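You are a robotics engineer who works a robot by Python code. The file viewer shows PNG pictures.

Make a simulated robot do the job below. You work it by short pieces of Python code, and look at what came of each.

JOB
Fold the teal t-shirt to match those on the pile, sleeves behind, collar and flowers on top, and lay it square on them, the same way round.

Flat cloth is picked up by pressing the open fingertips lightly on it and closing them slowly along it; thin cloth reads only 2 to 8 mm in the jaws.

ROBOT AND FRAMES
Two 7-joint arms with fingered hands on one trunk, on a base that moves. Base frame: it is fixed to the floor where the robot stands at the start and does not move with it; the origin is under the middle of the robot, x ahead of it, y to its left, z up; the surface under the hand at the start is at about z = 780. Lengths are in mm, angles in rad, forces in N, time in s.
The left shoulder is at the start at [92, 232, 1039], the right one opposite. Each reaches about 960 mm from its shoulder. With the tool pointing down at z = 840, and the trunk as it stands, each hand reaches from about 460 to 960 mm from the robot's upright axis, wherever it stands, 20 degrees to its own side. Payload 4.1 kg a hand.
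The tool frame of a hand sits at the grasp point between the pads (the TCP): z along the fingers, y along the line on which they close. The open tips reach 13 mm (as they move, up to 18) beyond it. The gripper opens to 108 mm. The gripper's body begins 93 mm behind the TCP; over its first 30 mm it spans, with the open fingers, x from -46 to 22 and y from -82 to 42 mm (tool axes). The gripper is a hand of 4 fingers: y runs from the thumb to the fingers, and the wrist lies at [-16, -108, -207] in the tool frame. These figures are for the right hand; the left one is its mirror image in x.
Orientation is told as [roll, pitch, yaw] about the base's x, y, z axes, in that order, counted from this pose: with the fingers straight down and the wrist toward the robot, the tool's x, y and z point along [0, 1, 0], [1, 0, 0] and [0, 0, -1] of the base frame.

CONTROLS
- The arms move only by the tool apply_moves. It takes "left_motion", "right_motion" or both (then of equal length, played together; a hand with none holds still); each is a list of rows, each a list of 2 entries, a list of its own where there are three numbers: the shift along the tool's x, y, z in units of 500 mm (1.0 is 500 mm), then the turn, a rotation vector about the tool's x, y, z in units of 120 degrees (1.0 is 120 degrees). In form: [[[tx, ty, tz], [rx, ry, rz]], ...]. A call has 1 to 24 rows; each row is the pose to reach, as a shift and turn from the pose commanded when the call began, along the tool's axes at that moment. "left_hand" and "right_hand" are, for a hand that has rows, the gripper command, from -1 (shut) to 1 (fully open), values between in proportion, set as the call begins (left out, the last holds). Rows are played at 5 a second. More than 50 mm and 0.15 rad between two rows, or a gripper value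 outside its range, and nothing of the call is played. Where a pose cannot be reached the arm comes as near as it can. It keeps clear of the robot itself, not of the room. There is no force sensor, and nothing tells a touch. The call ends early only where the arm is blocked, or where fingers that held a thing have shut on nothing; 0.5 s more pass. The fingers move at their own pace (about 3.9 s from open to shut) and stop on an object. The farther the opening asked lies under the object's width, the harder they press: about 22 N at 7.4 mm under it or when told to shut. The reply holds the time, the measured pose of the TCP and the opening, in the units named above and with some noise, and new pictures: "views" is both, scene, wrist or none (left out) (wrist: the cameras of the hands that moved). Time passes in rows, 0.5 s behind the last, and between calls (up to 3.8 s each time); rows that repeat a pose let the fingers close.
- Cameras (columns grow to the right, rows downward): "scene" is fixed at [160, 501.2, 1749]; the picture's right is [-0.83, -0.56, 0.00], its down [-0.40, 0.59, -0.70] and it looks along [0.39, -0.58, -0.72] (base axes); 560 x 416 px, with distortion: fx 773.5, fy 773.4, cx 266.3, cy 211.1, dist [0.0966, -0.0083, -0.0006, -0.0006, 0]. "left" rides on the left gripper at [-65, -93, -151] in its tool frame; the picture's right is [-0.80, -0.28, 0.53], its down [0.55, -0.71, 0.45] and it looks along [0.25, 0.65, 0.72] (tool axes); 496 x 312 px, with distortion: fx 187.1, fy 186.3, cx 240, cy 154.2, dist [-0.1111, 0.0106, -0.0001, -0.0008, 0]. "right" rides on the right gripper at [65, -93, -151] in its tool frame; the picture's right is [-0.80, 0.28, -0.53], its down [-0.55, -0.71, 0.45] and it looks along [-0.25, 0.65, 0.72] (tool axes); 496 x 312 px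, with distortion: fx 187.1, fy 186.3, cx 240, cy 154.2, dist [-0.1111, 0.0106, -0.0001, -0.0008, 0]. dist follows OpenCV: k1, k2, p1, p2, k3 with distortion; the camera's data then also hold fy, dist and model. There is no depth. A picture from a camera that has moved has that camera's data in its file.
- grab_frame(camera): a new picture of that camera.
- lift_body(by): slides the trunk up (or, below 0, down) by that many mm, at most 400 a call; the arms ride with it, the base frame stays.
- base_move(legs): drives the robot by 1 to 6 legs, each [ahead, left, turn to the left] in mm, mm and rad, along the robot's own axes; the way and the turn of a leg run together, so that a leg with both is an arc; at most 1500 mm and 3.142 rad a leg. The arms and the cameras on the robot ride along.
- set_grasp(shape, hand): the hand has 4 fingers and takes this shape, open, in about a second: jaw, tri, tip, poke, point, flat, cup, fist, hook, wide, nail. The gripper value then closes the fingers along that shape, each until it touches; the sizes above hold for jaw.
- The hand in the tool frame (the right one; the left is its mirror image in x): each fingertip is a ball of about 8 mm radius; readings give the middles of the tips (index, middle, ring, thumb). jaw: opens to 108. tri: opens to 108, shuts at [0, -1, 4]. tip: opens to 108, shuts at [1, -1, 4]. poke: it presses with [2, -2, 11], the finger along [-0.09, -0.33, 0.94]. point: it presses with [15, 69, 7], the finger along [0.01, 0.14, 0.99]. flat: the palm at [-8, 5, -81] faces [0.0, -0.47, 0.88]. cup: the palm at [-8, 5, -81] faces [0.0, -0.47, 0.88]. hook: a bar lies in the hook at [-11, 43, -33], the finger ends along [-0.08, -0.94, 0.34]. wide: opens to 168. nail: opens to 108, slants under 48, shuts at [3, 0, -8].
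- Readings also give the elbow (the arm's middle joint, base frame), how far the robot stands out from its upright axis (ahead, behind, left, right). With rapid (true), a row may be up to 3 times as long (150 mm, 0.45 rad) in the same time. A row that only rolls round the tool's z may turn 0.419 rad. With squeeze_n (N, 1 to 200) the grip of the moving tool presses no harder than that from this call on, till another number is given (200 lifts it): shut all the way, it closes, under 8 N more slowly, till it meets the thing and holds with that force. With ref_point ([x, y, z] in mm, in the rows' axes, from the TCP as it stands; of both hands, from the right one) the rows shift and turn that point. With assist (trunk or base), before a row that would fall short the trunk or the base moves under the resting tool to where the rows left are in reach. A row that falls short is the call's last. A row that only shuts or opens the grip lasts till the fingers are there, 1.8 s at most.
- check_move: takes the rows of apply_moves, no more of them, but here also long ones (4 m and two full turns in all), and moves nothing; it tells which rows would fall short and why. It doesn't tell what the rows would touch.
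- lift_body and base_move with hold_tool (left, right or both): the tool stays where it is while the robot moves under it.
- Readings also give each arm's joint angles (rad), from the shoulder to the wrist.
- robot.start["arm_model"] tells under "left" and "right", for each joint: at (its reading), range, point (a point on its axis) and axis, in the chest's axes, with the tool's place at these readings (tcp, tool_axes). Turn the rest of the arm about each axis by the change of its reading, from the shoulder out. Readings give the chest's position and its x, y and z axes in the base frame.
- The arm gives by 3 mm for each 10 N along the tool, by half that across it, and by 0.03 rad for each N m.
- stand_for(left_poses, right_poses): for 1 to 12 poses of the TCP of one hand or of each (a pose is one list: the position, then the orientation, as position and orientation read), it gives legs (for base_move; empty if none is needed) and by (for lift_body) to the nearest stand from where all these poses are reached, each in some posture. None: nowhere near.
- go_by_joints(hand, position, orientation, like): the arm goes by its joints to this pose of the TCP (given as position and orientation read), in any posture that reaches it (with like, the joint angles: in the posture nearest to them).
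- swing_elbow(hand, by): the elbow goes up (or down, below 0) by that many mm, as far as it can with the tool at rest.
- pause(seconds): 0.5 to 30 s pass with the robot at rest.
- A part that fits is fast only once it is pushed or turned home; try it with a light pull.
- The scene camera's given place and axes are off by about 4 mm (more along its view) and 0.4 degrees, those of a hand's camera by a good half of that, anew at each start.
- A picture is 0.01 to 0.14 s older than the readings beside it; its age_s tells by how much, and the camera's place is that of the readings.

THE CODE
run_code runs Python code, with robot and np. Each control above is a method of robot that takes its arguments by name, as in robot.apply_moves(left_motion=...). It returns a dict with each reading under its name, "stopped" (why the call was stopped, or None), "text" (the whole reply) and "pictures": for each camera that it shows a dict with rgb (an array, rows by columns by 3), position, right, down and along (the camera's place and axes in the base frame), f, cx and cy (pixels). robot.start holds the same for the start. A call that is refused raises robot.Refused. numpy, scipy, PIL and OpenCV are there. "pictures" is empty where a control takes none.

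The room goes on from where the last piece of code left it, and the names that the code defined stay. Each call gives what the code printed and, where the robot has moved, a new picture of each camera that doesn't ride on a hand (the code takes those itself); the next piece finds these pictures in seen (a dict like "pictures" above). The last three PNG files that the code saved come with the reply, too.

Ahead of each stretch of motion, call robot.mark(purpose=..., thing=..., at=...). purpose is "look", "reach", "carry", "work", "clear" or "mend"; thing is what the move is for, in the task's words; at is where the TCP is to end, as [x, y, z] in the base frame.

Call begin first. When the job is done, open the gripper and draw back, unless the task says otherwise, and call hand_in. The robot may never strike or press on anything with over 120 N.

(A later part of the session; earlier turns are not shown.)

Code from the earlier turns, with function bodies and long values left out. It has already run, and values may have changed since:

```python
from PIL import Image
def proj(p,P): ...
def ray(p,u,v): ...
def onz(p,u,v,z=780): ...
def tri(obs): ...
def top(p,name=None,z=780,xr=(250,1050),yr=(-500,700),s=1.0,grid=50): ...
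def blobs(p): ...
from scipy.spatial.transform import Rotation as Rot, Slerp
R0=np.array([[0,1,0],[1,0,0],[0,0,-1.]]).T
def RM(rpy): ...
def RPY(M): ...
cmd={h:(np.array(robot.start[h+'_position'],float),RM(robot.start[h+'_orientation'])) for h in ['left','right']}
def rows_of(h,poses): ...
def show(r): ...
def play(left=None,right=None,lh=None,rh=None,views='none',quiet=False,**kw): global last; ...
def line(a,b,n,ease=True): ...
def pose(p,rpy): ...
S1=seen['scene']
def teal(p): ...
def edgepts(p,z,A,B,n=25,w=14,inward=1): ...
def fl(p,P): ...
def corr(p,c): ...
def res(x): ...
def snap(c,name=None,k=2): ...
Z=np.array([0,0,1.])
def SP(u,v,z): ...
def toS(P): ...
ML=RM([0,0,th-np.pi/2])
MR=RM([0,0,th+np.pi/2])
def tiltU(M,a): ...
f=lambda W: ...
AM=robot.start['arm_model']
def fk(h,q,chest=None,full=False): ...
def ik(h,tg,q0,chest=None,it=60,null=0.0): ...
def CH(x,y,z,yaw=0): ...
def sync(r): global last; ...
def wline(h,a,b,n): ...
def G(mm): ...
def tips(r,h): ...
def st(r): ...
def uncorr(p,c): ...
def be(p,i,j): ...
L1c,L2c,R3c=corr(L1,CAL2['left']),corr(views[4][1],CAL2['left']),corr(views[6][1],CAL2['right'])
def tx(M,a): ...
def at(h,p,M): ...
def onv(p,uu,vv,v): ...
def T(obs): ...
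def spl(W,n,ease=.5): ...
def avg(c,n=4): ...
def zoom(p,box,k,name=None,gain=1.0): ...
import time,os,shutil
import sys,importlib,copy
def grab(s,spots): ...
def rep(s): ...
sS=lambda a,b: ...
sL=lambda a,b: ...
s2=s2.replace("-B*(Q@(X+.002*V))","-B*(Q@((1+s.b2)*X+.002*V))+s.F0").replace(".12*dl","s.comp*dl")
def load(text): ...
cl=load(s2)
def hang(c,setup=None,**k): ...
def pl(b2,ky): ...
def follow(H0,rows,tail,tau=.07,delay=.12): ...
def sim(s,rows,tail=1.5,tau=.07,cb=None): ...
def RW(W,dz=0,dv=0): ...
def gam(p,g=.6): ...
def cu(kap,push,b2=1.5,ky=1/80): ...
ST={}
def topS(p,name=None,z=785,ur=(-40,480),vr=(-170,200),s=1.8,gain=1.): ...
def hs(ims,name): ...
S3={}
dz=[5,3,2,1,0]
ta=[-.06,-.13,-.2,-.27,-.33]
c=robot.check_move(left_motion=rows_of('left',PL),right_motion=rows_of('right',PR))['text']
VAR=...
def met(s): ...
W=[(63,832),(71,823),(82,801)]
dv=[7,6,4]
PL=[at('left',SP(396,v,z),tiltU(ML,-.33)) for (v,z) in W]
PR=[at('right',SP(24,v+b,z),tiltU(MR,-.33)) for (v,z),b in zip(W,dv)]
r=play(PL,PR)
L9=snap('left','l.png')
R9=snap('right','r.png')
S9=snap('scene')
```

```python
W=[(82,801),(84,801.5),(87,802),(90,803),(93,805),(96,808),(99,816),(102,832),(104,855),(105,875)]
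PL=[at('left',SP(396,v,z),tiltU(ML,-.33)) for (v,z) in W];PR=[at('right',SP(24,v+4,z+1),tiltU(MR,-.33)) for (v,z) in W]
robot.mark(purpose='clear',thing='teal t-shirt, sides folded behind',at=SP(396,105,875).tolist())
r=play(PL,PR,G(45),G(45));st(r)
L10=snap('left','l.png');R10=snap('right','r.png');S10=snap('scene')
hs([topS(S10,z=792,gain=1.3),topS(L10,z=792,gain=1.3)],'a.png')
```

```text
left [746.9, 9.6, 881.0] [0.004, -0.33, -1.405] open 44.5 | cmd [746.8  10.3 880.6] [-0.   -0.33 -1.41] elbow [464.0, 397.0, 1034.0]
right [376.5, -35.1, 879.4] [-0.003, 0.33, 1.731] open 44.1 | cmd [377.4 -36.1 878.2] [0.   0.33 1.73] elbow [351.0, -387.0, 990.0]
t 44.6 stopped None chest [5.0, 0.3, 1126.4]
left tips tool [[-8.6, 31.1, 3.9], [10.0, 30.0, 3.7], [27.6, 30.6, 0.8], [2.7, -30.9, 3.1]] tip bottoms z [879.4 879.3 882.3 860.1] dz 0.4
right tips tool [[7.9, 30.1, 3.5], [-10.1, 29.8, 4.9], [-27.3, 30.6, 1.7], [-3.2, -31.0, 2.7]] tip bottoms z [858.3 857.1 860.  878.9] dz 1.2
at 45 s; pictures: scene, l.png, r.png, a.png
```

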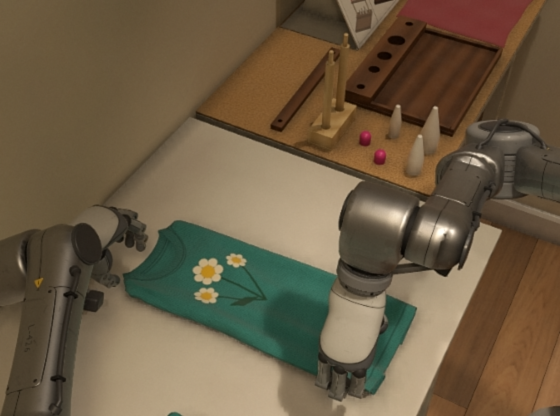

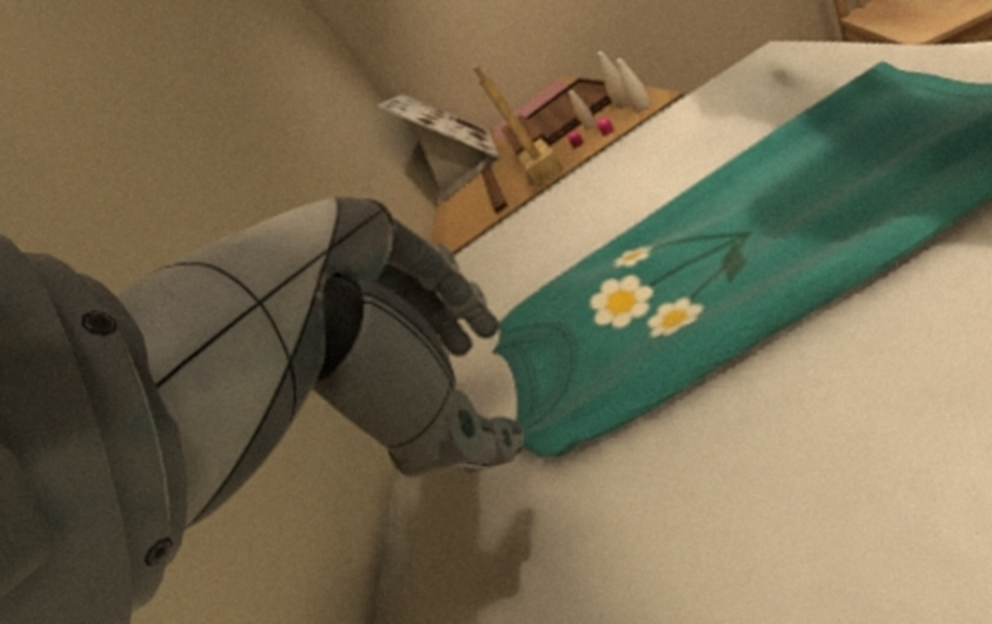

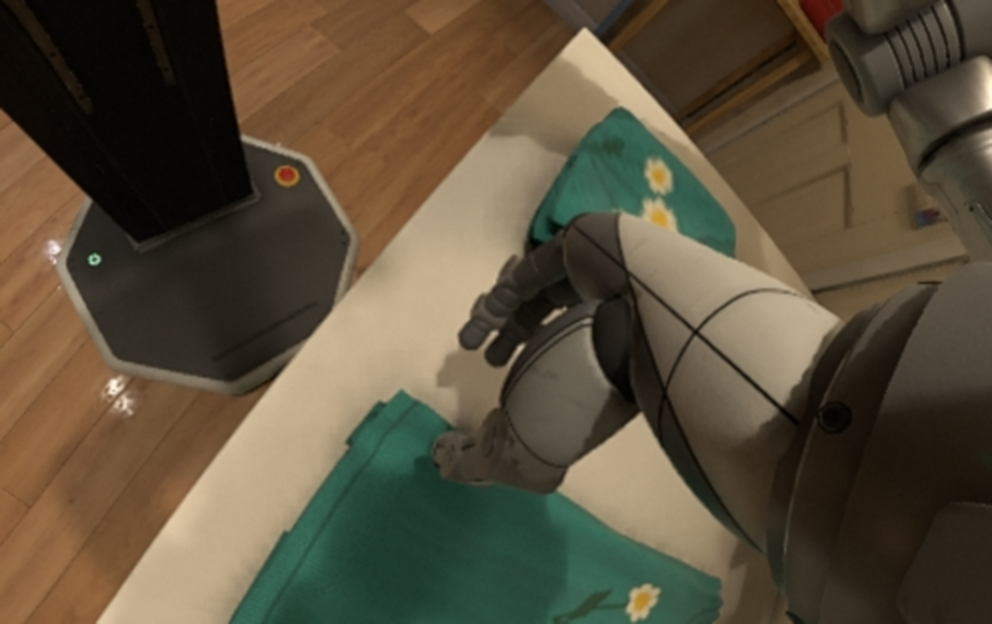

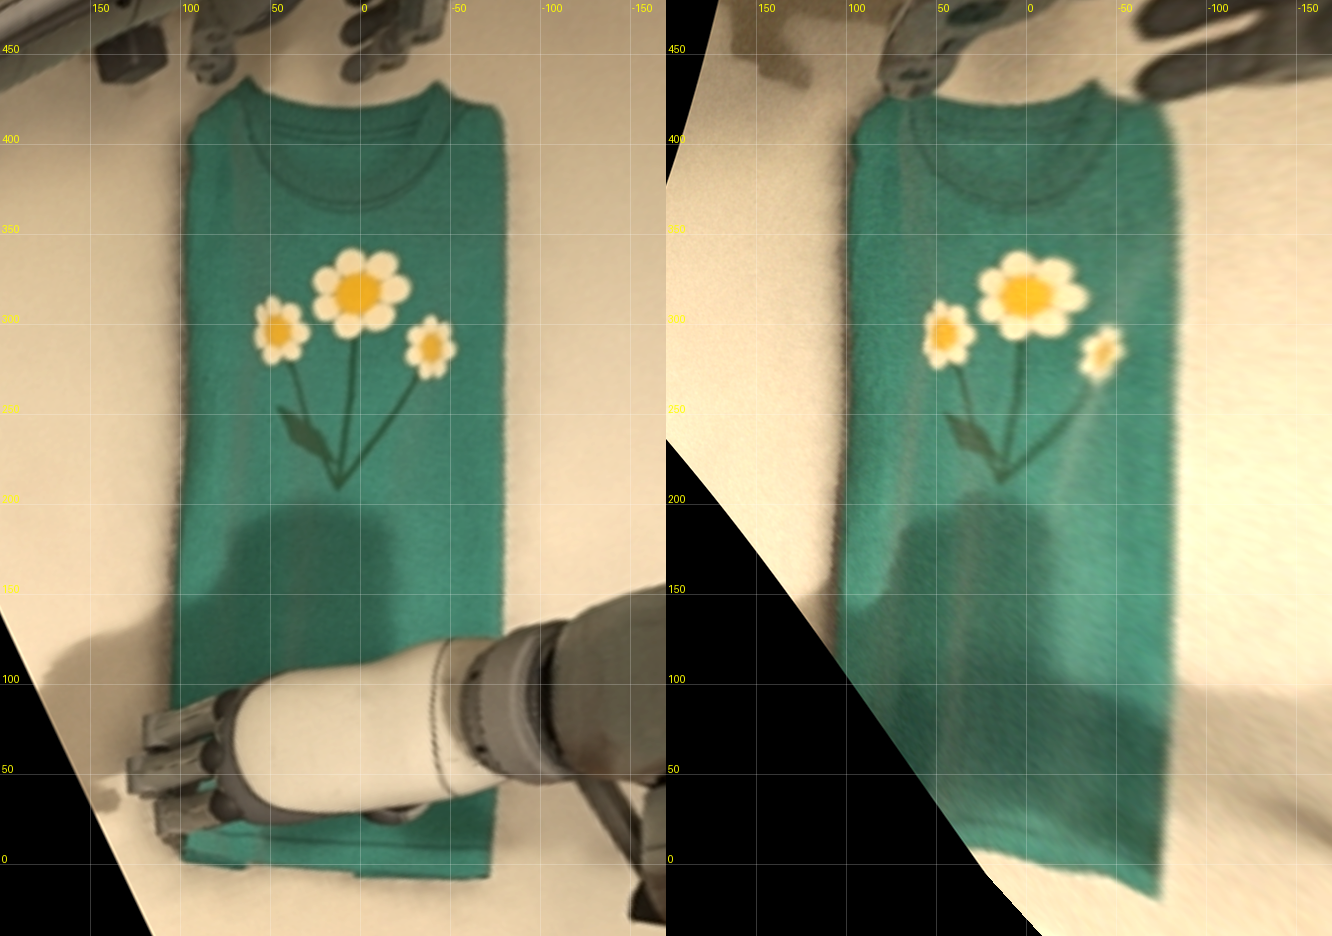

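```python
S10=avg('scene');R10=avg('right');L10=avg('left')
print('flower',tri([(L1c,369.22,236.49),(R9,369,83)]),tri([(L1c,355.08,266.19),(R9,365.8,58.5)]),tri([(L1c,408.57,237.26),(R9,353.3,84)]))
ims=[top(L1c,z=828,xr=(290,620),yr=(70,370),s=2),top(R9,z=828,xr=(290,620),yr=(70,370),s=2)];hs(ims,'a.png')
ims=[top(L2c,z=828,xr=(290,620),yr=(70,370),s=2),top(R10,z=828,xr=(290,620),yr=(70,370),s=2)];hs(ims,'b.png')
hs([topS(S10,z=786,gain=1.3),topS(R10,z=786,gain=1.3)],'c.png')
```

```text
flower (array([448.2 , 216.78, 837.41]), [2.1866672144066244, 2.1866672144065165]) (array([420.97, 257.31, 840.66]), [1.9954638630417656, 1.9954638630417605]) (array([421.22, 171.66, 837.87]), [1.4800270665963506, 1.4800270665962871])
at 45 s; pictures: a.png, b.png, c.png
```

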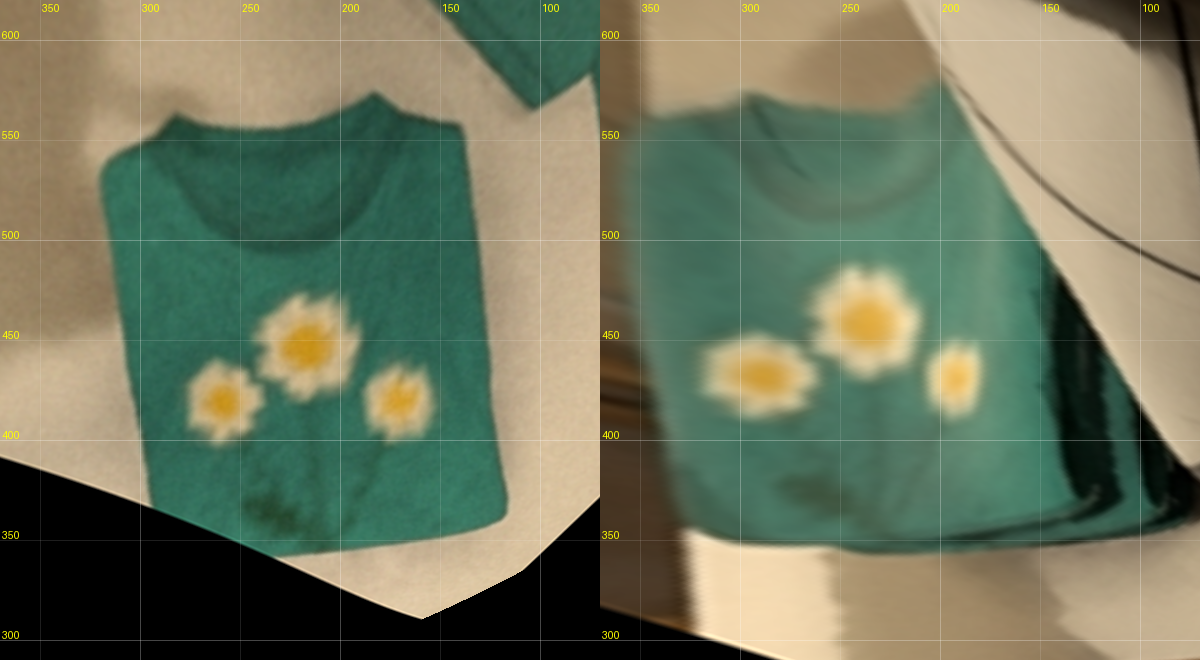

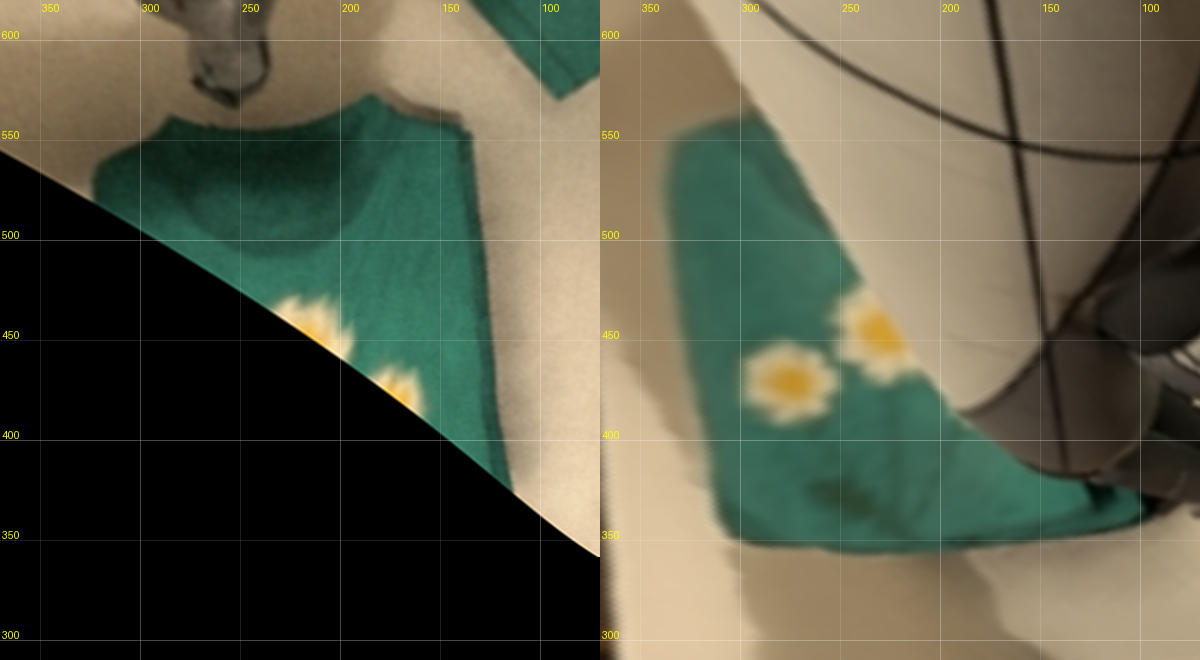

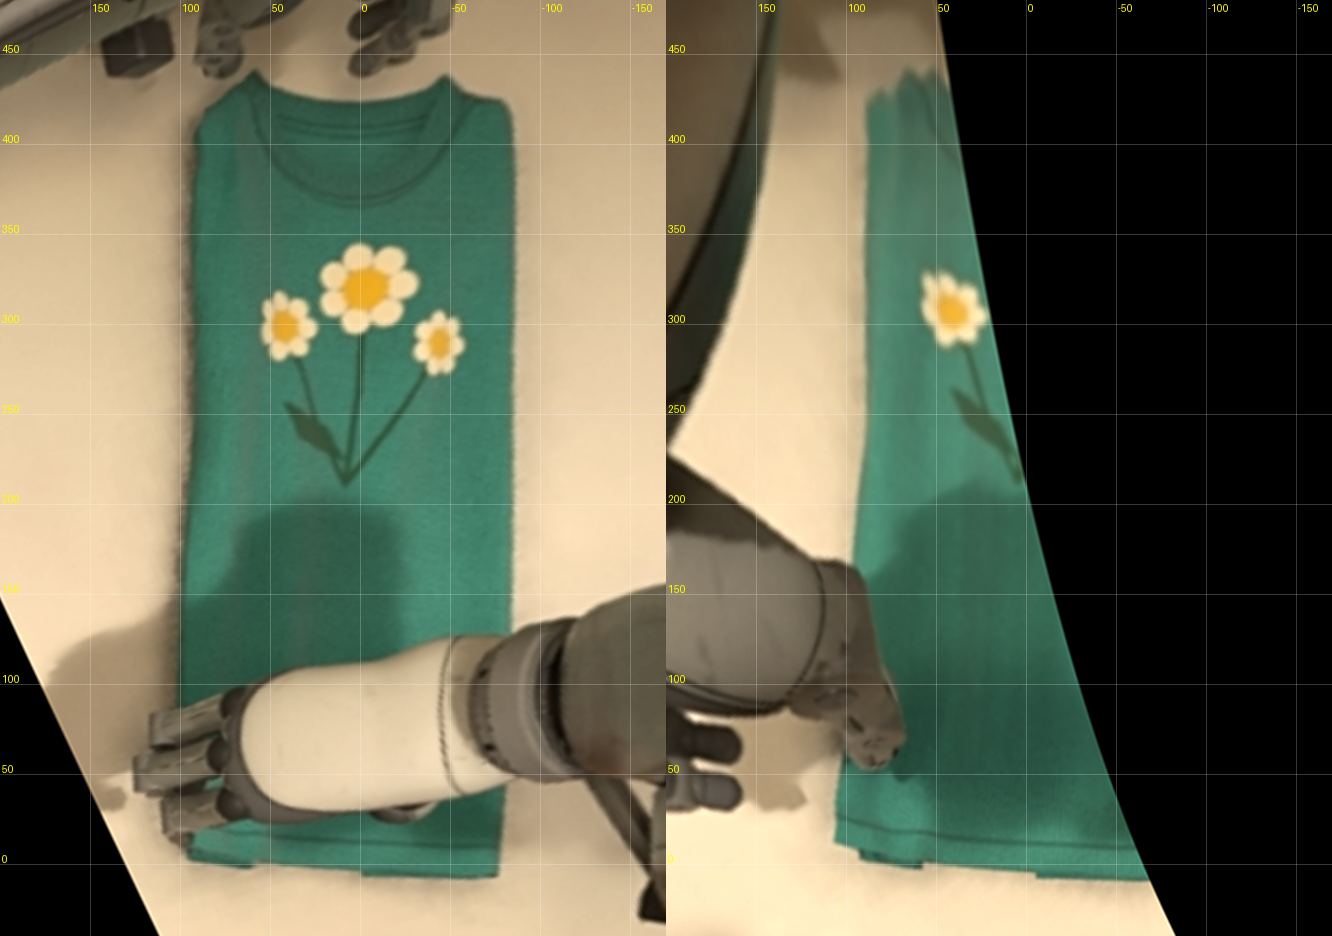

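```python
psi=np.radians(7.3);A_=np.array([np.cos(psi),np.sin(psi),0]);B_=np.array([-np.sin(psi),np.cos(psi),0]);PC0=np.array([345,203.5,0]);SC0=SP(208,10,0)
def PP(a,b,z): return PC0+A_*a+B_*b+Z*z
def toP(P): d=np.array(P)[:2]-PC0[:2];return np.array([d@A_[:2],d@B_[:2]])
def HM(h,pitch,roll=.12,yaw=.06):
    s=-1 if h=='left' else 1
    return Rot.from_euler('z',psi).as_matrix()@Rot.from_euler('y',pitch).as_matrix()@Rot.from_euler('z',s*yaw).as_matrix()@Rot.from_euler('x',s*roll).as_matrix()@R0
def pair(C,pitch,w=66,**k): return (C+B_*w,HM('left',pitch,**k)),(C-B_*w,HM('right',pitch,**k))
key_=[pair(SC0+Z*797,-.04),pair(SC0+Z*1020+A_*40,-.04),pair(PP(275,0,1020),-.04),pair(PP(150,0,970),-.15),pair(PP(15,0,860),-.33),pair(PP(-10,0,940),-.33)]
print(SC0,toP(SC0))
def ev(ch,verbose=False):
    worst=9
    for i,h in enumerate(['left','right']):
        q=np.array([1.2,1.,-.8,1.8,1.2,-1.5,1.1]);rg=np.array(AM[h]['range'])
        for kp in key_:
            q,e,a,pts=ik(h,kp[i],q,ch,it=24,null=.3);mg=min(np.minimum(q-rg[:,0],rg[:,1]-q).min(),(q[3]-.75)/2)-e/20-a*3;worst=min(worst,mg)
            if verbose:print(h,q,round(e,1),round(a,2),pts[3].round(0),pts[5].round(0))
    return worst
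out=[]
for bx in [-230,-180,-130]:
  for by in [20,90,160]:
    for hd in [0,.2]:
      for cz in [1126,1200]:
        out.append((round(ev(CH(bx,by,cz,hd)),2),bx,by,hd,cz))
out.sort(reverse=True);print(out[:12]);o=out[0];ev(CH(o[1],o[2],o[4],o[3]),True)
```

```text
[ 575.95 -110.02    0.  ] [ 189.24 -340.32]
[(np.float64(0.07), -180, 20, 0.2, 1200), (np.float64(-0.06), -180, 160, 0, 1200), (np.float64(-0.08), -230, 90, 0, 1200), (np.float64(-0.12), -180, 90, 0.2, 1200), (np.float64(-0.54), -230, 90, 0, 1126), (np.float64(-0.55), -180, 90, 0.2, 1126), (np.float64(-0.63), -230, 20, 0.2, 1126), (np.float64(-0.82), -180, 20, 0.2, 1126), (np.float64(-0.85), -130, 90, 0.2, 1200), (np.float64(-0.94), -130, 160, 0, 1200), (np.float64(-0.98), -180, 90, 0, 1200), (np.float64(-1.26), -180, 20, 0, 1200)]
left [ 1.2  -0.06 -1.37  0.89  0.54 -0.96  1.39] 0.0 0.0 [ 202.  216. 1051.] [449. -12. 996.]
left [ 1.55  0.06 -1.25  0.99  0.89 -1.17  1.24] 0.0 0.0 [ 240.  227. 1190.] [ 489.   -7. 1219.]
left [ 1.33  0.71 -1.15  1.35  1.04 -1.05  0.91] 0.0 0.0 [ 179.  477. 1185.] [ 491.  336. 1219.]
left [ 1.09  0.92 -1.17  1.94  0.63 -1.1   1.3 ] 0.0 0.0 [ 101.  555. 1135.] [ 346.  318. 1155.]
left [ 0.6   0.92 -1.18  2.21 -0.08 -1.15  1.48] 0.0 0.0 [ -13.  572. 1011.] [ 181.  297. 1018.]
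left [ 0.66  0.98 -1.1   2.42  0.07 -1.33  1.44] 0.0 0.0 [  -4.  586. 1042.] [ 156.  294. 1098.]
right [ 0.65  0.98 -0.92  1.61  0.67 -0.81  0.95] 0.0 0.0 [ 202. -432. 1045.] [ 478. -237.  996.]
right [ 1.02  1.15 -0.9   1.69  1.06 -1.07  0.86] 0.0 0.0 [ 245. -436. 1172.] [ 517. -232. 1219.]
right [ 1.37  0.48 -1.15  1.29  0.85 -1.21  1.19] 0.0 0.0 [ 333. -171. 1172.] [ 520.  112. 1219.]
right [ 1.21  0.62 -1.26  1.85  0.54 -1.38  1.58] 0.0 0.0 [ 322. -243. 1127.] [ 375.   93. 1156.]
right [ 0.79  0.5  -1.36  2.07 -0.12 -1.59  1.65] 0.0 0.0 [ 243. -260.  971.] [ 210.   72. 1018.]
right [ 0.77  0.42 -1.19  2.24 -0.09 -1.81  1.45] 0.0 0.0 [ 237. -234.  959.] [ 185.   69. 1098.]
at 45 s; pictures: none, as the robot has not moved
```

```python
key_=[pair(SC0+Z*797,-.04),pair(PP(275,0,1020),-.04),pair(PP(100,0,940),-.18),pair(PP(15,0,860),-.28),pair(PP(0,0,910),-.25)]
from scipy.optimize import minimize
f=lambda p:-ev(CH(p[0]*50,p[1]*50,1200+p[3]*50,p[2]*.15))
o=minimize(f,[-3.5,.4,1,0],method='Nelder-Mead',options=dict(maxfev=70,initial_simplex=np.array([-3.5,.4,1,0])+np.r_[np.zeros((1,4)),np.eye(4)*-.6]))
p=o.x;print(p*[50,50,.15,50],o.fun);ev(CH(p[0]*50,p[1]*50,1200+p[3]*50,p[2]*.15),True)
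```

```text
[-168.75  -73.01    0.27  -21.28] -0.19279743549910308
left [ 1.15  0.11 -1.31  1.14  0.53 -1.02  1.31] 0.0 0.0 [ 196.  214. 1026.] [449. -12. 996.]
left [ 1.35  0.71 -1.08  1.23  1.16 -1.03  0.67] 0.0 0.0 [ 158.  409. 1172.] [ 491.  336. 1219.]
left [ 0.94  1.05 -1.07  2.04  0.62 -1.01  1.19] 0.0 0.0 [  16.  513. 1102.] [ 291.  311. 1121.]
left [ 0.59  1.07 -1.06  2.2   0.15 -0.96  1.33] 0.0 0.0 [ -67.  520. 1031.] [ 189.  298. 1026.]
left [ 0.67  1.15 -1.03  2.32  0.3  -1.05  1.33] 0.0 0.0 [ -64.  533. 1068.] [ 179.  296. 1081.]
right [ 0.68  0.97 -0.95  1.73  0.56 -0.96  1.16] 0.0 0.0 [ 250. -490. 1024.] [ 478. -237.  996.]
right [ 1.42  0.35 -1.1   1.14  0.81 -1.27  1.2 ] 0.0 0.0 [ 347. -178. 1157.] [ 520.  112. 1219.]
right [ 1.22  0.49 -1.31  1.87  0.45 -1.55  1.73] 0.0 0.0 [ 346. -252. 1091.] [ 319.   86. 1121.]
right [ 0.99  0.39 -1.42  1.98  0.08 -1.7   1.79] 0.0 0.0 [ 304. -253.  992.] [ 218.   73. 1027.]
right [ 1.06  0.39 -1.36  2.08  0.19 -1.81  1.79] 0.0 0.0 [ 317. -243. 1018.] [ 208.   72. 1081.]
at 45 s; pictures: none, as the robot has not moved
```

```python
s3=s2.replace("""            gz=0 if s.box is None else s.box(X)
""","""            gz=0
            if s.box is not None:
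                c,hf,rr,mb=s.box;q=X+V*dt-c;qq=np.maximum(np.abs(q)-hf+rr,0)*np.sign(q);dd=np.sqrt(dot(qq,qq))+1e-9;k_=np.where(dd<rr)[0]
                if len(k_):
                    nn=qq[k_]/dd[k_,None];pb=(rr-dd[k_])/dt;w=V[k_]+nn*pb[:,None];wn=dot(w,nn);wt=w-nn*wn[:,None]
                    V[k_]=nn*wn[:,None]+wt*np.maximum(1-mb*pb/(np.sqrt(dot(wt,wt))+1e-9),0)[:,None]
""")
cl=load(s3)
def strip(key):
    s0=S3[key,'d'];s=cl.Sim();s.__dict__.update(copy.deepcopy(s0.__dict__));s.muc=.9;s.mu=.4
    sim(s,RW([(66,820),(76,803)],0,0),.3);s.r0*=0.2;s.push*=0;s.run(.8,damp=4);return s
def pinch_mid(s):
    X=s.X;b=np.abs(X[:,0]-213)<15;vl,vr=X[b,1].max()-23,X[b,1].min()+23;ids=[];hand=[]
    for h,v in enumerate([vl,vr]):
        for du in(-31,31):
            k=np.where(np.hypot(X[:,0]-213-du,(X[:,1]-v)*.8)<9.5)[0];ids+=list(k);hand+=[h]*len(k)
    s.ids=np.array(ids);s.hand=np.array(hand);X0=X[s.ids].copy();X1=X0.copy();X1[:,0]-=np.sign(X0[:,0]-213)*23;X1[:,2]=np.minimum(X1[:,2],4)
    s.X[:,2]+=6*np.exp(-((s.X[:,0]-213)/18)**2)
    s.run(.6,lambda t:(s.ids,X0+(X1-X0)*t/.6),damp=5)
    s.H=np.array([[213,vl,10.],[213,vr,10]]);s.off=X1-s.H[s.hand];s.w=(vl-vr)/2;return s
def RP(s,W,a0=0,b0=345): return [np.array([[a+a0,b+b0+s.w,z-783],[a+a0,b+b0-s.w,z-783]]) for a,b,z in W]
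HS={}
for key in list(ST)[:2]:
    s=pinch_mid(strip(key));s.box=(np.array([24+110,345,0.]),np.array([110,90,54.]),12,.8)
    W=spl([[189,-340,793],[205,-335,880],[245,-290,1000],[275,-170,1025],[280,0,1020]],20);sim(s,RP(s,W,24),1.2);HS[key]=s
Image.fromarray(np.vstack([cl.render(s.X,('end','side','obl'),c=(300,345,120),S=.9) for s in HS.values()])).save('a.png')
```

```text
at 45 s; pictures: a.png
```

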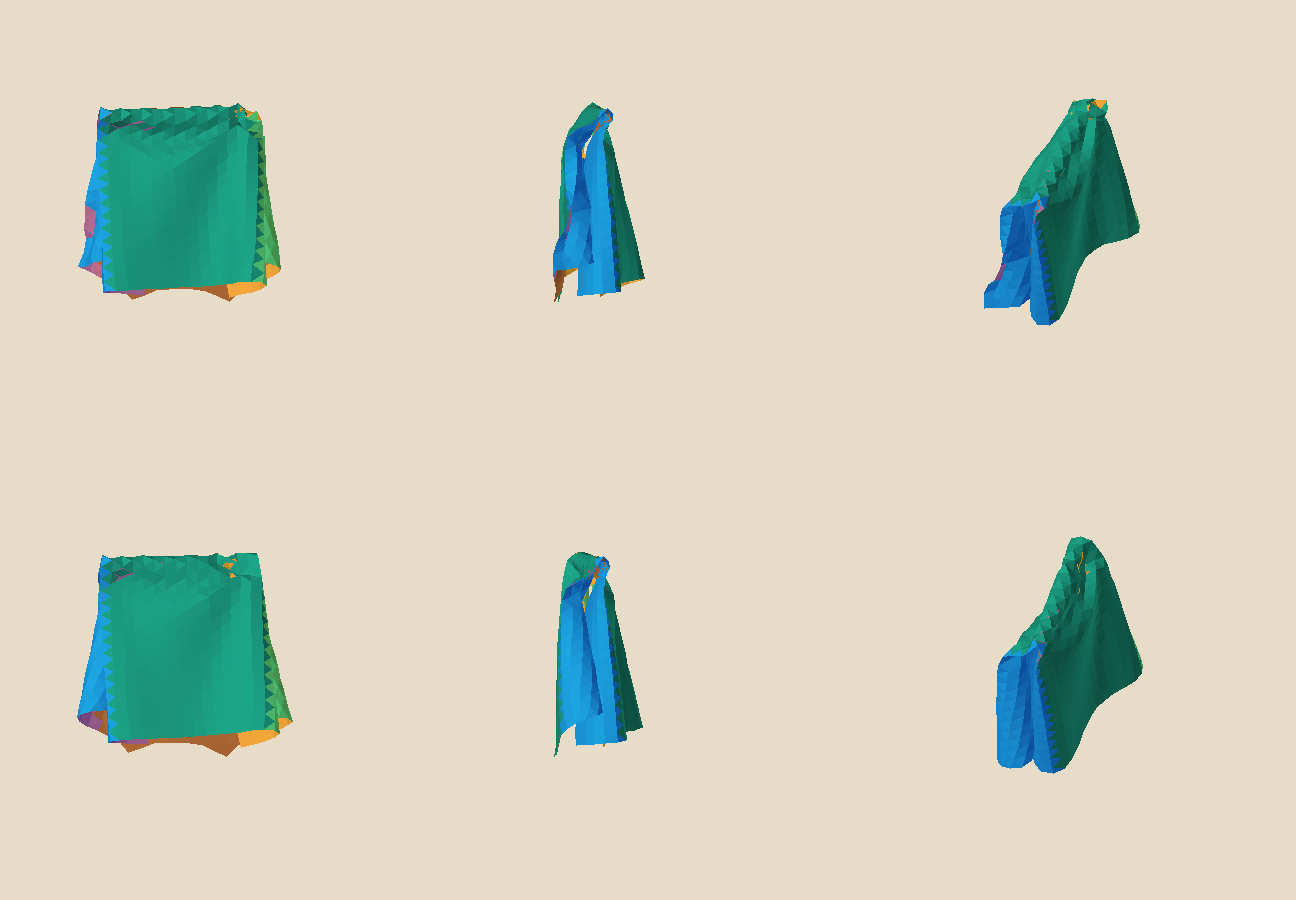

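```python
DV={'sweep':spl([[280,0,1020],[215,0,1016],[130,0,950],[50,0,872],[15,0,858]],10,.3),
    'slow':spl([[280,0,1020],[215,0,1016],[130,0,950],[50,0,872],[15,0,858]],20,.3)}
ims=[];FS={}
for key in HS:
  row=[]
  for nme,W in DV.items():
    s=copy.deepcopy(HS[key]);sim(s,RP(s,W,24),.6);s.run(.7,damp=3);FS[key,nme]=s;X=s.X-[24,345,54]
    print(key,nme,X.min(0).round(),X.max(0).round())
    row.append(cl.render(s.X,('top','bot'),c=(135,345,60),S=1.1)[100:450][:,np.r_[70:370,510:810]])
  ims.append(np.hstack(row))
Image.fromarray(np.vstack(ims)).save('a.png')
```

```text
(16, 0.016666666666666666, 0.14, 0.45) sweep [ -17. -120.  -54.] [223. 110.  36.]
(16, 0.016666666666666666, 0.14, 0.45) slow [ -17. -125.  -35.] [221. 111.  36.]
(18, 0.02, 0.08, 0.6) sweep [ -16. -129.  -54.] [219. 115.  34.]
(18, 0.02, 0.08, 0.6) slow [ -19. -137.  -33.] [217. 114.  24.]
at 45 s; pictures: a.png
```

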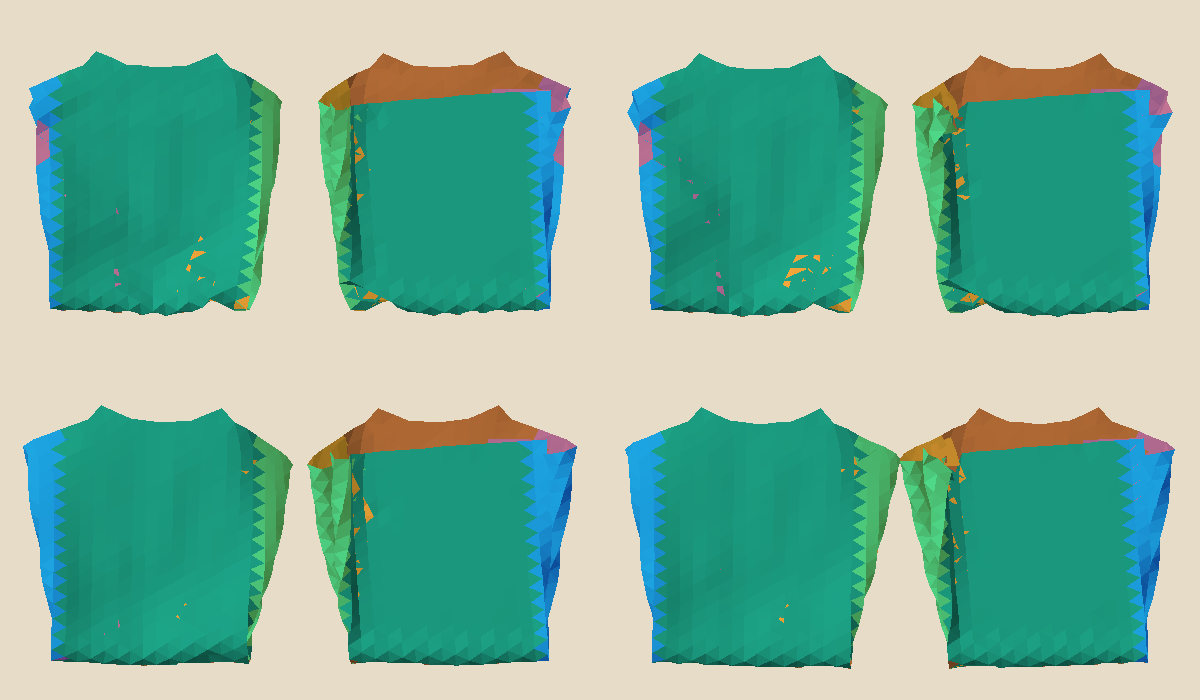

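```python
STR={}
for nme,key,b2,c in [('hyst',list(ST)[1],1.5,18),('elas',list(ST)[0],.2,17),('soft',list(ST)[0],.3,12)]:
    s=strip(key);s.b2=b2;s.c=c;s.r0*=0;s.run(.6,damp=4);STR[nme]=s;print(nme,met(s),s.X[:,2].max().round())
def pinch_sh(s,ua=405):
    s=copy.deepcopy(s);X=s.X;b=np.abs(X[:,0]-ua)<15;vl,vr=X[b,1].max()-18,X[b,1].min()+18;ids=[];hand=[]
    for h,v in enumerate([vl,vr]):
        k=np.where(np.hypot(X[:,0]-ua,X[:,1]-v)<12)[0];ids+=list(k);hand+=[h]*len(k)
    s.ids=np.array(ids);s.hand=np.array(hand);s.H=np.array([[ua,vl,10.],[ua,vr,10]]);s.off=(X[s.ids]-s.H[s.hand]);s.w=(vl-vr)/2
    return s
def simrot(s,rows,tail,a0,a1):
    # rotate the pinched patch about the cross axis along with the move
    Y,dt=follow(s.H,rows,tail);Tt=.2*len(rows)
    def pin(t):
        x=t/dt;i=min(int(x),len(Y)-2);f=x-i;a=a0+(a1-a0)*min(t/Tt,1);c,sn=np.cos(a),np.sin(a)
        return s.ids,(Y[i]*(1-f)+Y[i+1]*f)[s.hand]+s.off@np.array([[c,0,sn],[0,1,0],[-sn,0,c]])
    s.run(Tt+tail,pin);s.H=np.array(rows[-1],float)
H2={}
for nme,s in STR.items():
    s=pinch_sh(s);s.box=(np.array([24+110,345,0.]),np.array([110,90,54.]),12,.6)
    W=spl([[381,-340,793],[350,-340,900],[290,-330,1100],[275,-250,1230],[280,0,1225]],22);simrot(s,RP(s,W,24),1.2,0,1.4);H2[nme]=s
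Image.fromarray(np.vstack([cl.render(s.X,('end','side','obl','bot'),c=(300,345,220),S=.8) for s in H2.values()])).save('a.png')
```

```text
hyst tip-edge -9  w320 181 w130 182  righthalf 84  R -77 flap1 69 Lup 164 15.0
elas tip-edge -12  w320 177 w130 186  righthalf 86  R -78 flap1 69 Lup 154 23.0
soft tip-edge -11  w320 176 w130 186  righthalf 87  R -78 flap1 69 Lup 153 24.0
at 45 s; pictures: a.png
```

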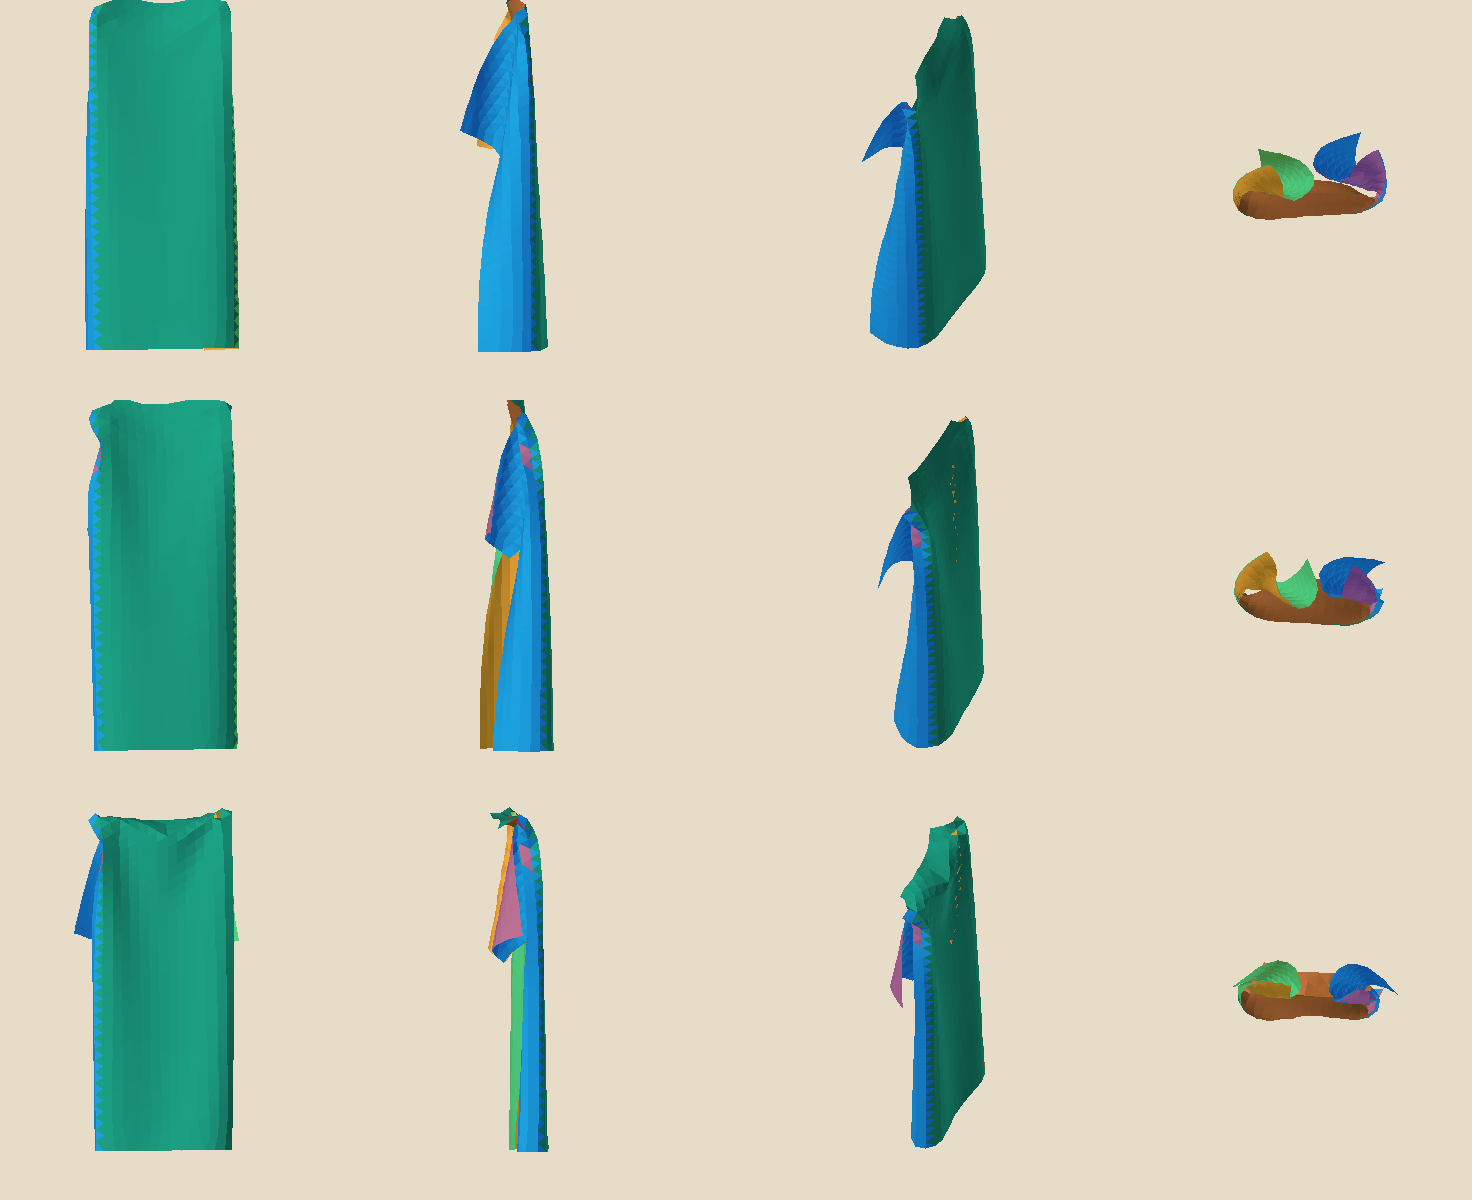

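```python
def pinch_mid(s,dl=23,dr=23,u0=213,g=31):
    s=copy.deepcopy(s);X=s.X;b=np.abs(X[:,0]-u0)<15;e1,e0=X[b,1].max(),X[b,1].min();vl,vr=e1-dl,e0+dr;ids=[];hand=[]
    for h,v in enumerate([vl,vr]):
        for du in(-g,g):
            k=np.where(np.hypot(X[:,0]-u0-du,(X[:,1]-v)*.8)<9.5)[0];ids+=list(k);hand+=[h]*len(k)
    s.ids=np.array(ids);s.hand=np.array(hand);X0=X[s.ids].copy();X1=X0.copy();X1[:,0]-=np.sign(X0[:,0]-u0)*(g-8);X1[:,2]=np.minimum(X1[:,2],4)
    s.X[:,2]+=6*np.exp(-((s.X[:,0]-u0)/18)**2)
    s.run(.6,lambda t:(s.ids,X0+(X1-X0)*t/.6),damp=5)
    s.H=np.array([[u0,vl,10.],[u0,vr,10]]);s.off=X1-s.H[s.hand];s.wb=(vl-(e0+e1)/2,vr-(e0+e1)/2);return s
def RP2(s,W,a0=24,b0=345): return [np.array([[a+a0,b+b0+s.wb[0],z-783],[a+a0,b+b0+s.wb[1],z-783]]) for a,b,z in W]
WL=spl([[189,-340,793],[205,-335,880],[245,-290,1000],[275,-170,1025],[280,0,1020]],16)
def widths(X): return [np.ptp(X[(X[:,0]>a)&(X[:,0]<a+40),1]).round() for a in (0,60,120,165)]
ims=[];t0=time.time();FS={}
for nme in STR:
  row=[]
  for d in [(23,23),(40,45),(52,60)]:
    s=pinch_mid(STR[nme],*d);s.box=(np.array([24+110,345,0.]),np.array([110,90,54.]),12,.6)
    sim(s,RP2(s,WL),.6);a=cl.render(s.X,('end',),c=(300,345,120),S=.8)[80:320,50:270]
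    sim(s,RP2(s,DV['sweep']),.5);s.run(.6,damp=3);FS[nme,d]=s;X=s.X-[24,345,54];print(nme,d,X.min(0).round(),X.max(0).round(),widths(X))
    row+=[a,cl.render(s.X,('top',),c=(135,345,60),S=.8)[80:320,50:270]]
  ims.append(np.hstack(row))
Image.fromarray(np.vstack(ims)).save('a.png');print(time.time()-t0)
```

```text
hyst (23, 23) [ -15. -128.  -54.] [220. 113.  42.] [np.float64(193.0), np.float64(217.0), np.float64(234.0), np.float64(235.0)]
hyst (40, 45) [ -20. -107.  -26.] [228. 118.  36.] [np.float64(188.0), np.float64(215.0), np.float64(219.0), np.float64(225.0)]
hyst (52, 60) [-18. -94. -18.] [222. 110.  37.] [np.float64(189.0), np.float64(194.0), np.float64(203.0), np.float64(203.0)]
elas (23, 23) [ -20. -120.  -54.] [220. 104.  23.] [np.float64(196.0), np.float64(204.0), np.float64(218.0), np.float64(223.0)]
elas (40, 45) [ -22. -115.  -34.] [221. 104.  23.] [np.float64(192.0), np.float64(200.0), np.float64(216.0), np.float64(219.0)]
elas (52, 60) [-16. -99. -14.] [228. 102.  41.] [np.float64(190.0), np.float64(191.0), np.float64(193.0), np.float64(196.0)]
soft (23, 23) [ -16. -132.  -54.] [221. 103.  33.] [np.float64(191.0), np.float64(208.0), np.float64(230.0), np.float64(221.0)]
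soft (40, 45) [  -5. -108.  -36.] [223. 104.  45.] [np.float64(180.0), np.float64(204.0), np.float64(211.0), np.float64(209.0)]
soft (52, 60) [ -3. -86. -30.] [221. 101.  39.] [np.float64(169.0), np.float64(179.0), np.float64(184.0), np.float64(186.0)]
129.05074620246887
at 45 s; pictures: a.png
```

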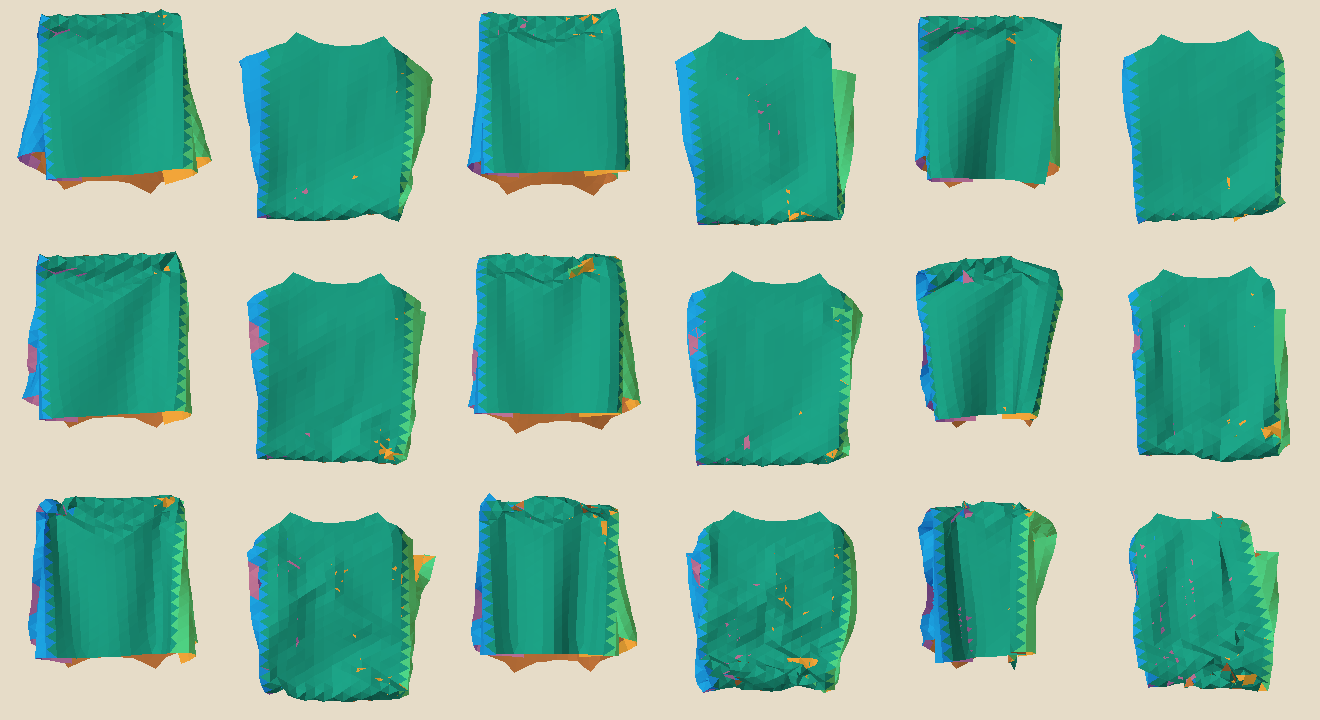

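```python
bL,bR=51,-31   # pinch places from the strip's middle line
def pair(C,pitch,**k): return (C+B_*bL,HM('left',pitch,**k)),(C+B_*bR,HM('right',pitch,**k))
for roll,yaw in [(.12,.1),(.18,.12),(.22,.15),(.28,.15),(.35,.15)]:
    a,b=pair(SC0+Z*860,-.06,roll=roll,yaw=yaw)
    PL=wline('left',cmd['left'],a,16);PR=wline('right',cmd['right'],b,16)
    cl_=a[0]+a[1]@[-65,-93,-151];cr_=b[0]+b[1]@[65,-93,-151]
    print(roll,yaw,'camera gap',np.linalg.norm(cl_-cr_).round(),robot.check_move(left_motion=rows_of('left',PL),right_motion=rows_of('right',PR))['text'].split('left fingertips')[0])
zoom(S1,(160,325,230,385),10,'a.png',1.8)
```

```text
0.12 0.1 camera gap 8.0 every row is in reach

0.18 0.12 camera gap 31.0 every row is in reach

0.22 0.15 camera gap 50.0 every row is in reach

0.28 0.15 camera gap 69.0 every row is in reach

0.35 0.15 camera gap 91.0 every row is in reach
at 45 s; pictures: scene, a.png
```

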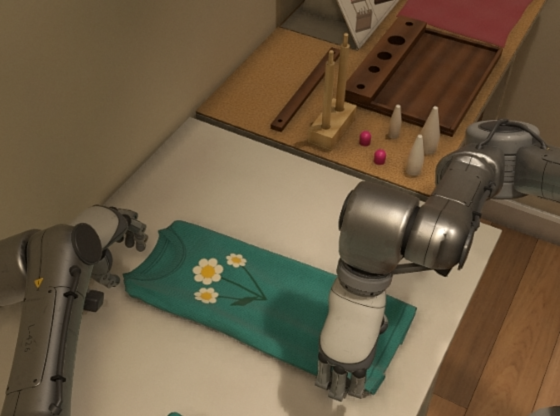

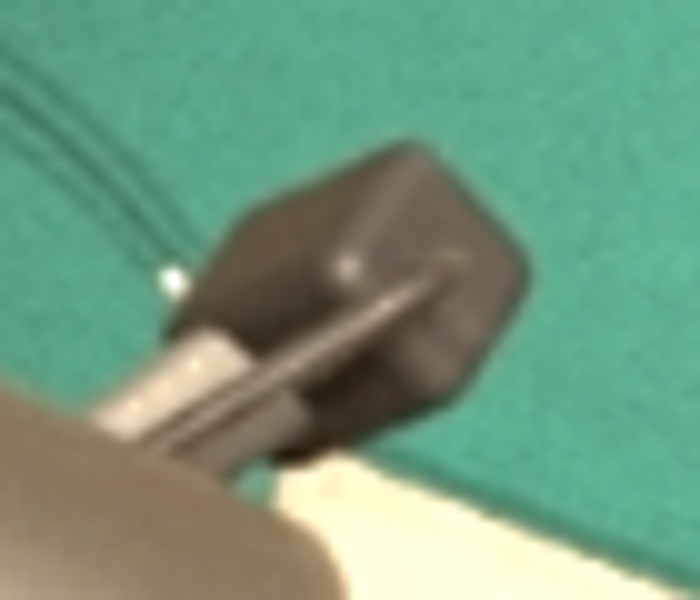

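```python
def pair(C,pitch,roll=.26,yaw=.15): return (C+B_*bL,HM('left',pitch,roll,yaw)),(C+B_*bR,HM('right',pitch,roll,yaw))
SPH=[([68,-101,-160],20),([35,-100,-175],15),([-16,-108,-207],62),([-14,-60,-150],42),([-10,-20,-110],40),([5,40,-65],20),([-28,40,-65],20),([9,36,0],10),([-28,36,0],10),([0,-36,0],12),([0,-48,-50],22)]
def sph(h,p):
    s=np.array([-1 if h=='left' else 1,1,1]);return np.array([p[0]+p[1]@(np.array(c)*s) for c,_ in SPH]),np.array([r_ for _,r_ in SPH])
def gap(a,b):
    A,ra=sph('left',a);B,rb=sph('right',b);return (np.linalg.norm(A[:,None]-B[None],axis=2)-ra[:,None]-rb[None]).min()
a,b=pair(SC0+Z*865,-.06)
PL=wline('left',cmd['left'],a,15);PR=wline('right',cmd['right'],b,15)
print([round(gap(x_,y_)) for x_,y_ in zip(PL,PR)],[round(p[0][2]) for p in PL],[round(p[0][2]) for p in PR])
print(max(Rot.from_matrix(a[1].T@b[1]).magnitude() for a,b in zip(PR,PR[1:])),max(Rot.from_matrix(a[1].T@b[1]).magnitude() for a,b in zip(PL,PL[1:])))
key_=[pair(SC0+Z*797,-.08),pair(PP(280,0,1020),-.08),pair(PP(100,0,940),-.18),pair(PP(15,0,860),-.28),pair(PP(0,0,910),-.25)]
o=minimize(f,[-3.4,-1.,1.6,-.4],method='Nelder-Mead',options=dict(maxfev=70,initial_simplex=np.array([-3.4,-1,1.6,-.4])+np.r_[np.zeros((1,4)),np.eye(4)*-.5]))
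p=o.x;print(p*[50,50,.15,50],o.fun);ev(CH(p[0]*50,p[1]*50,1200+p[3]*50,p[2]*.15),True)
```

```text
[236, 211, 184, 154, 124, 98, 78, 58, 44, 25, 16, 15, 28, 24, 24] [881, 881, 881, 881, 881, 880, 879, 878, 876, 874, 872, 870, 868, 866, 865] [877, 875, 873, 872, 870, 869, 868, 867, 866, 866, 866, 866, 865, 865, 865]
0.12877254017729647 0.11473027867904655
[-129.45 -111.32    0.34    1.7 ] -0.2451038149805503
left [ 1.02  0.15 -1.26  1.27  0.46 -0.87  1.22] 0.0 0.0 [ 185.  225. 1008.] [448.  10. 984.]
left [ 1.3   0.72 -1.05  1.24  1.34 -0.9   0.48] 0.0 0.0 [ 154.  399. 1178.] [ 494.  359. 1207.]
left [ 0.87  1.07 -1.04  2.01  0.78 -0.78  0.99] 0.0 0.0 [  -6.  491. 1113.] [ 298.  334. 1115.]
left [ 0.49  1.08 -0.98  2.14  0.31 -0.67  1.13] 0.0 0.0 [ -99.  487. 1043.] [ 197.  321. 1021.]
left [ 0.58  1.19 -0.99  2.27  0.42 -0.74  1.17] 0.0 0.0 [ -99.  504. 1088.] [ 187.  320. 1076.]
right [ 0.52  0.95 -0.89  1.83  0.43 -0.86  1.24] 0.0 0.0 [ 283. -516. 1014.] [ 480. -239.  985.]
right [ 1.31  0.36 -1.03  1.25  0.7  -1.2   1.28] 0.0 0.0 [ 391. -196. 1138.] [ 526.  110. 1208.]
right [ 1.07  0.4  -1.21  1.85  0.3  -1.5   1.69] 0.0 0.0 [ 372. -245. 1050.] [ 330.   85. 1115.]
right [ 0.79  0.27 -1.3   1.89 -0.11 -1.58  1.67] 0.0 0.0 [ 302. -248.  947.] [ 229.   72. 1022.]
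right [ 0.77  0.21 -1.18  1.99 -0.08 -1.72  1.54] 0.0 0.0 [ 290. -229.  940.] [ 219.   71. 1076.]
at 45 s; pictures: none, as the robot has not moved
```

```python
a,b=pair(SC0+Z*865,-.06);a=(a[0]+B_*14,a[1]);b=(b[0]-B_*14,b[1])
PL=wline('left',cmd['left'],a,15);PR=wline('right',cmd['right'],b,15)
c=robot.check_move(left_motion=rows_of('left',PL),right_motion=rows_of('right',PR))['text'];print(c,min(gap(x_,y_) for x_,y_ in zip(PL,PR)))
assert c.startswith('every')
robot.mark(purpose='reach',thing='teal t-shirt, the middle of the folded strip',at=(SC0+Z*797).tolist())
r=play(PL,PR,G(60),G(60));st(r)
x0_,y0_,h0_=r['robot x, y, heading'];tht=.31-h0_;d=Rot.from_euler('z',-h0_).apply([-140-x0_,-100-y0_,0])[:2]
Vm=np.array([[np.sin(tht),-(1-np.cos(tht))],[1-np.cos(tht),np.sin(tht)]])/tht;leg=np.linalg.solve(Vm,d);print(leg,tht,d)
L11=snap('left','l.png');R11=snap('right','r.png')
```

```text
every row is in reach
left fingertips at the last pose, as now bent (base frame): [[599.0, -57.0, 866.0], [598.0, -38.0, 861.0], [600.0, -21.0, 859.0], [537.0, -43.0, 860.0]]
right fingertips at the last pose, as now bent (base frame): [[607.0, -138.0, 866.0], [612.0, -154.0, 861.0], [617.0, -171.0, 860.0], [552.0, -165.0, 860.0]] 36.12338237222214
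left [567.3, -47.1, 866.3] [-0.25, -0.059, -0.021] open 60.1 | cmd [567.7 -45.5 865. ] [-0.25 -0.06 -0.02] elbow [429.0, 326.0, 904.0]
right [580.3, -154.5, 866.7] [0.253, -0.058, 0.276] open 59.3 | cmd [ 581.7 -154.7  865. ] [ 0.25 -0.06  0.28] elbow [251.0, -447.0, 898.0]
t 48.8 stopped None chest [4.3, -0.9, 1127.2]
left tips tool [[-8.2, 35.9, 4.3], [9.3, 36.9, 4.2], [26.9, 37.4, 1.1], [3.4, -38.1, 3.0]] tip bottoms z [858.3 854.1 852.8 852.3] dz 1.3
right tips tool [[8.0, 36.9, 4.2], [-10.2, 37.4, 4.5], [-26.9, 38.5, 0.3], [-4.4, -37.3, 2.8]] tip bottoms z [858.8 854.  853.9 852.7] dz 1.7
[-143.46  -99.53] 0.5740000000000001 [-107.92 -134.21]
at 49 s; pictures: scene, l.png, r.png
```

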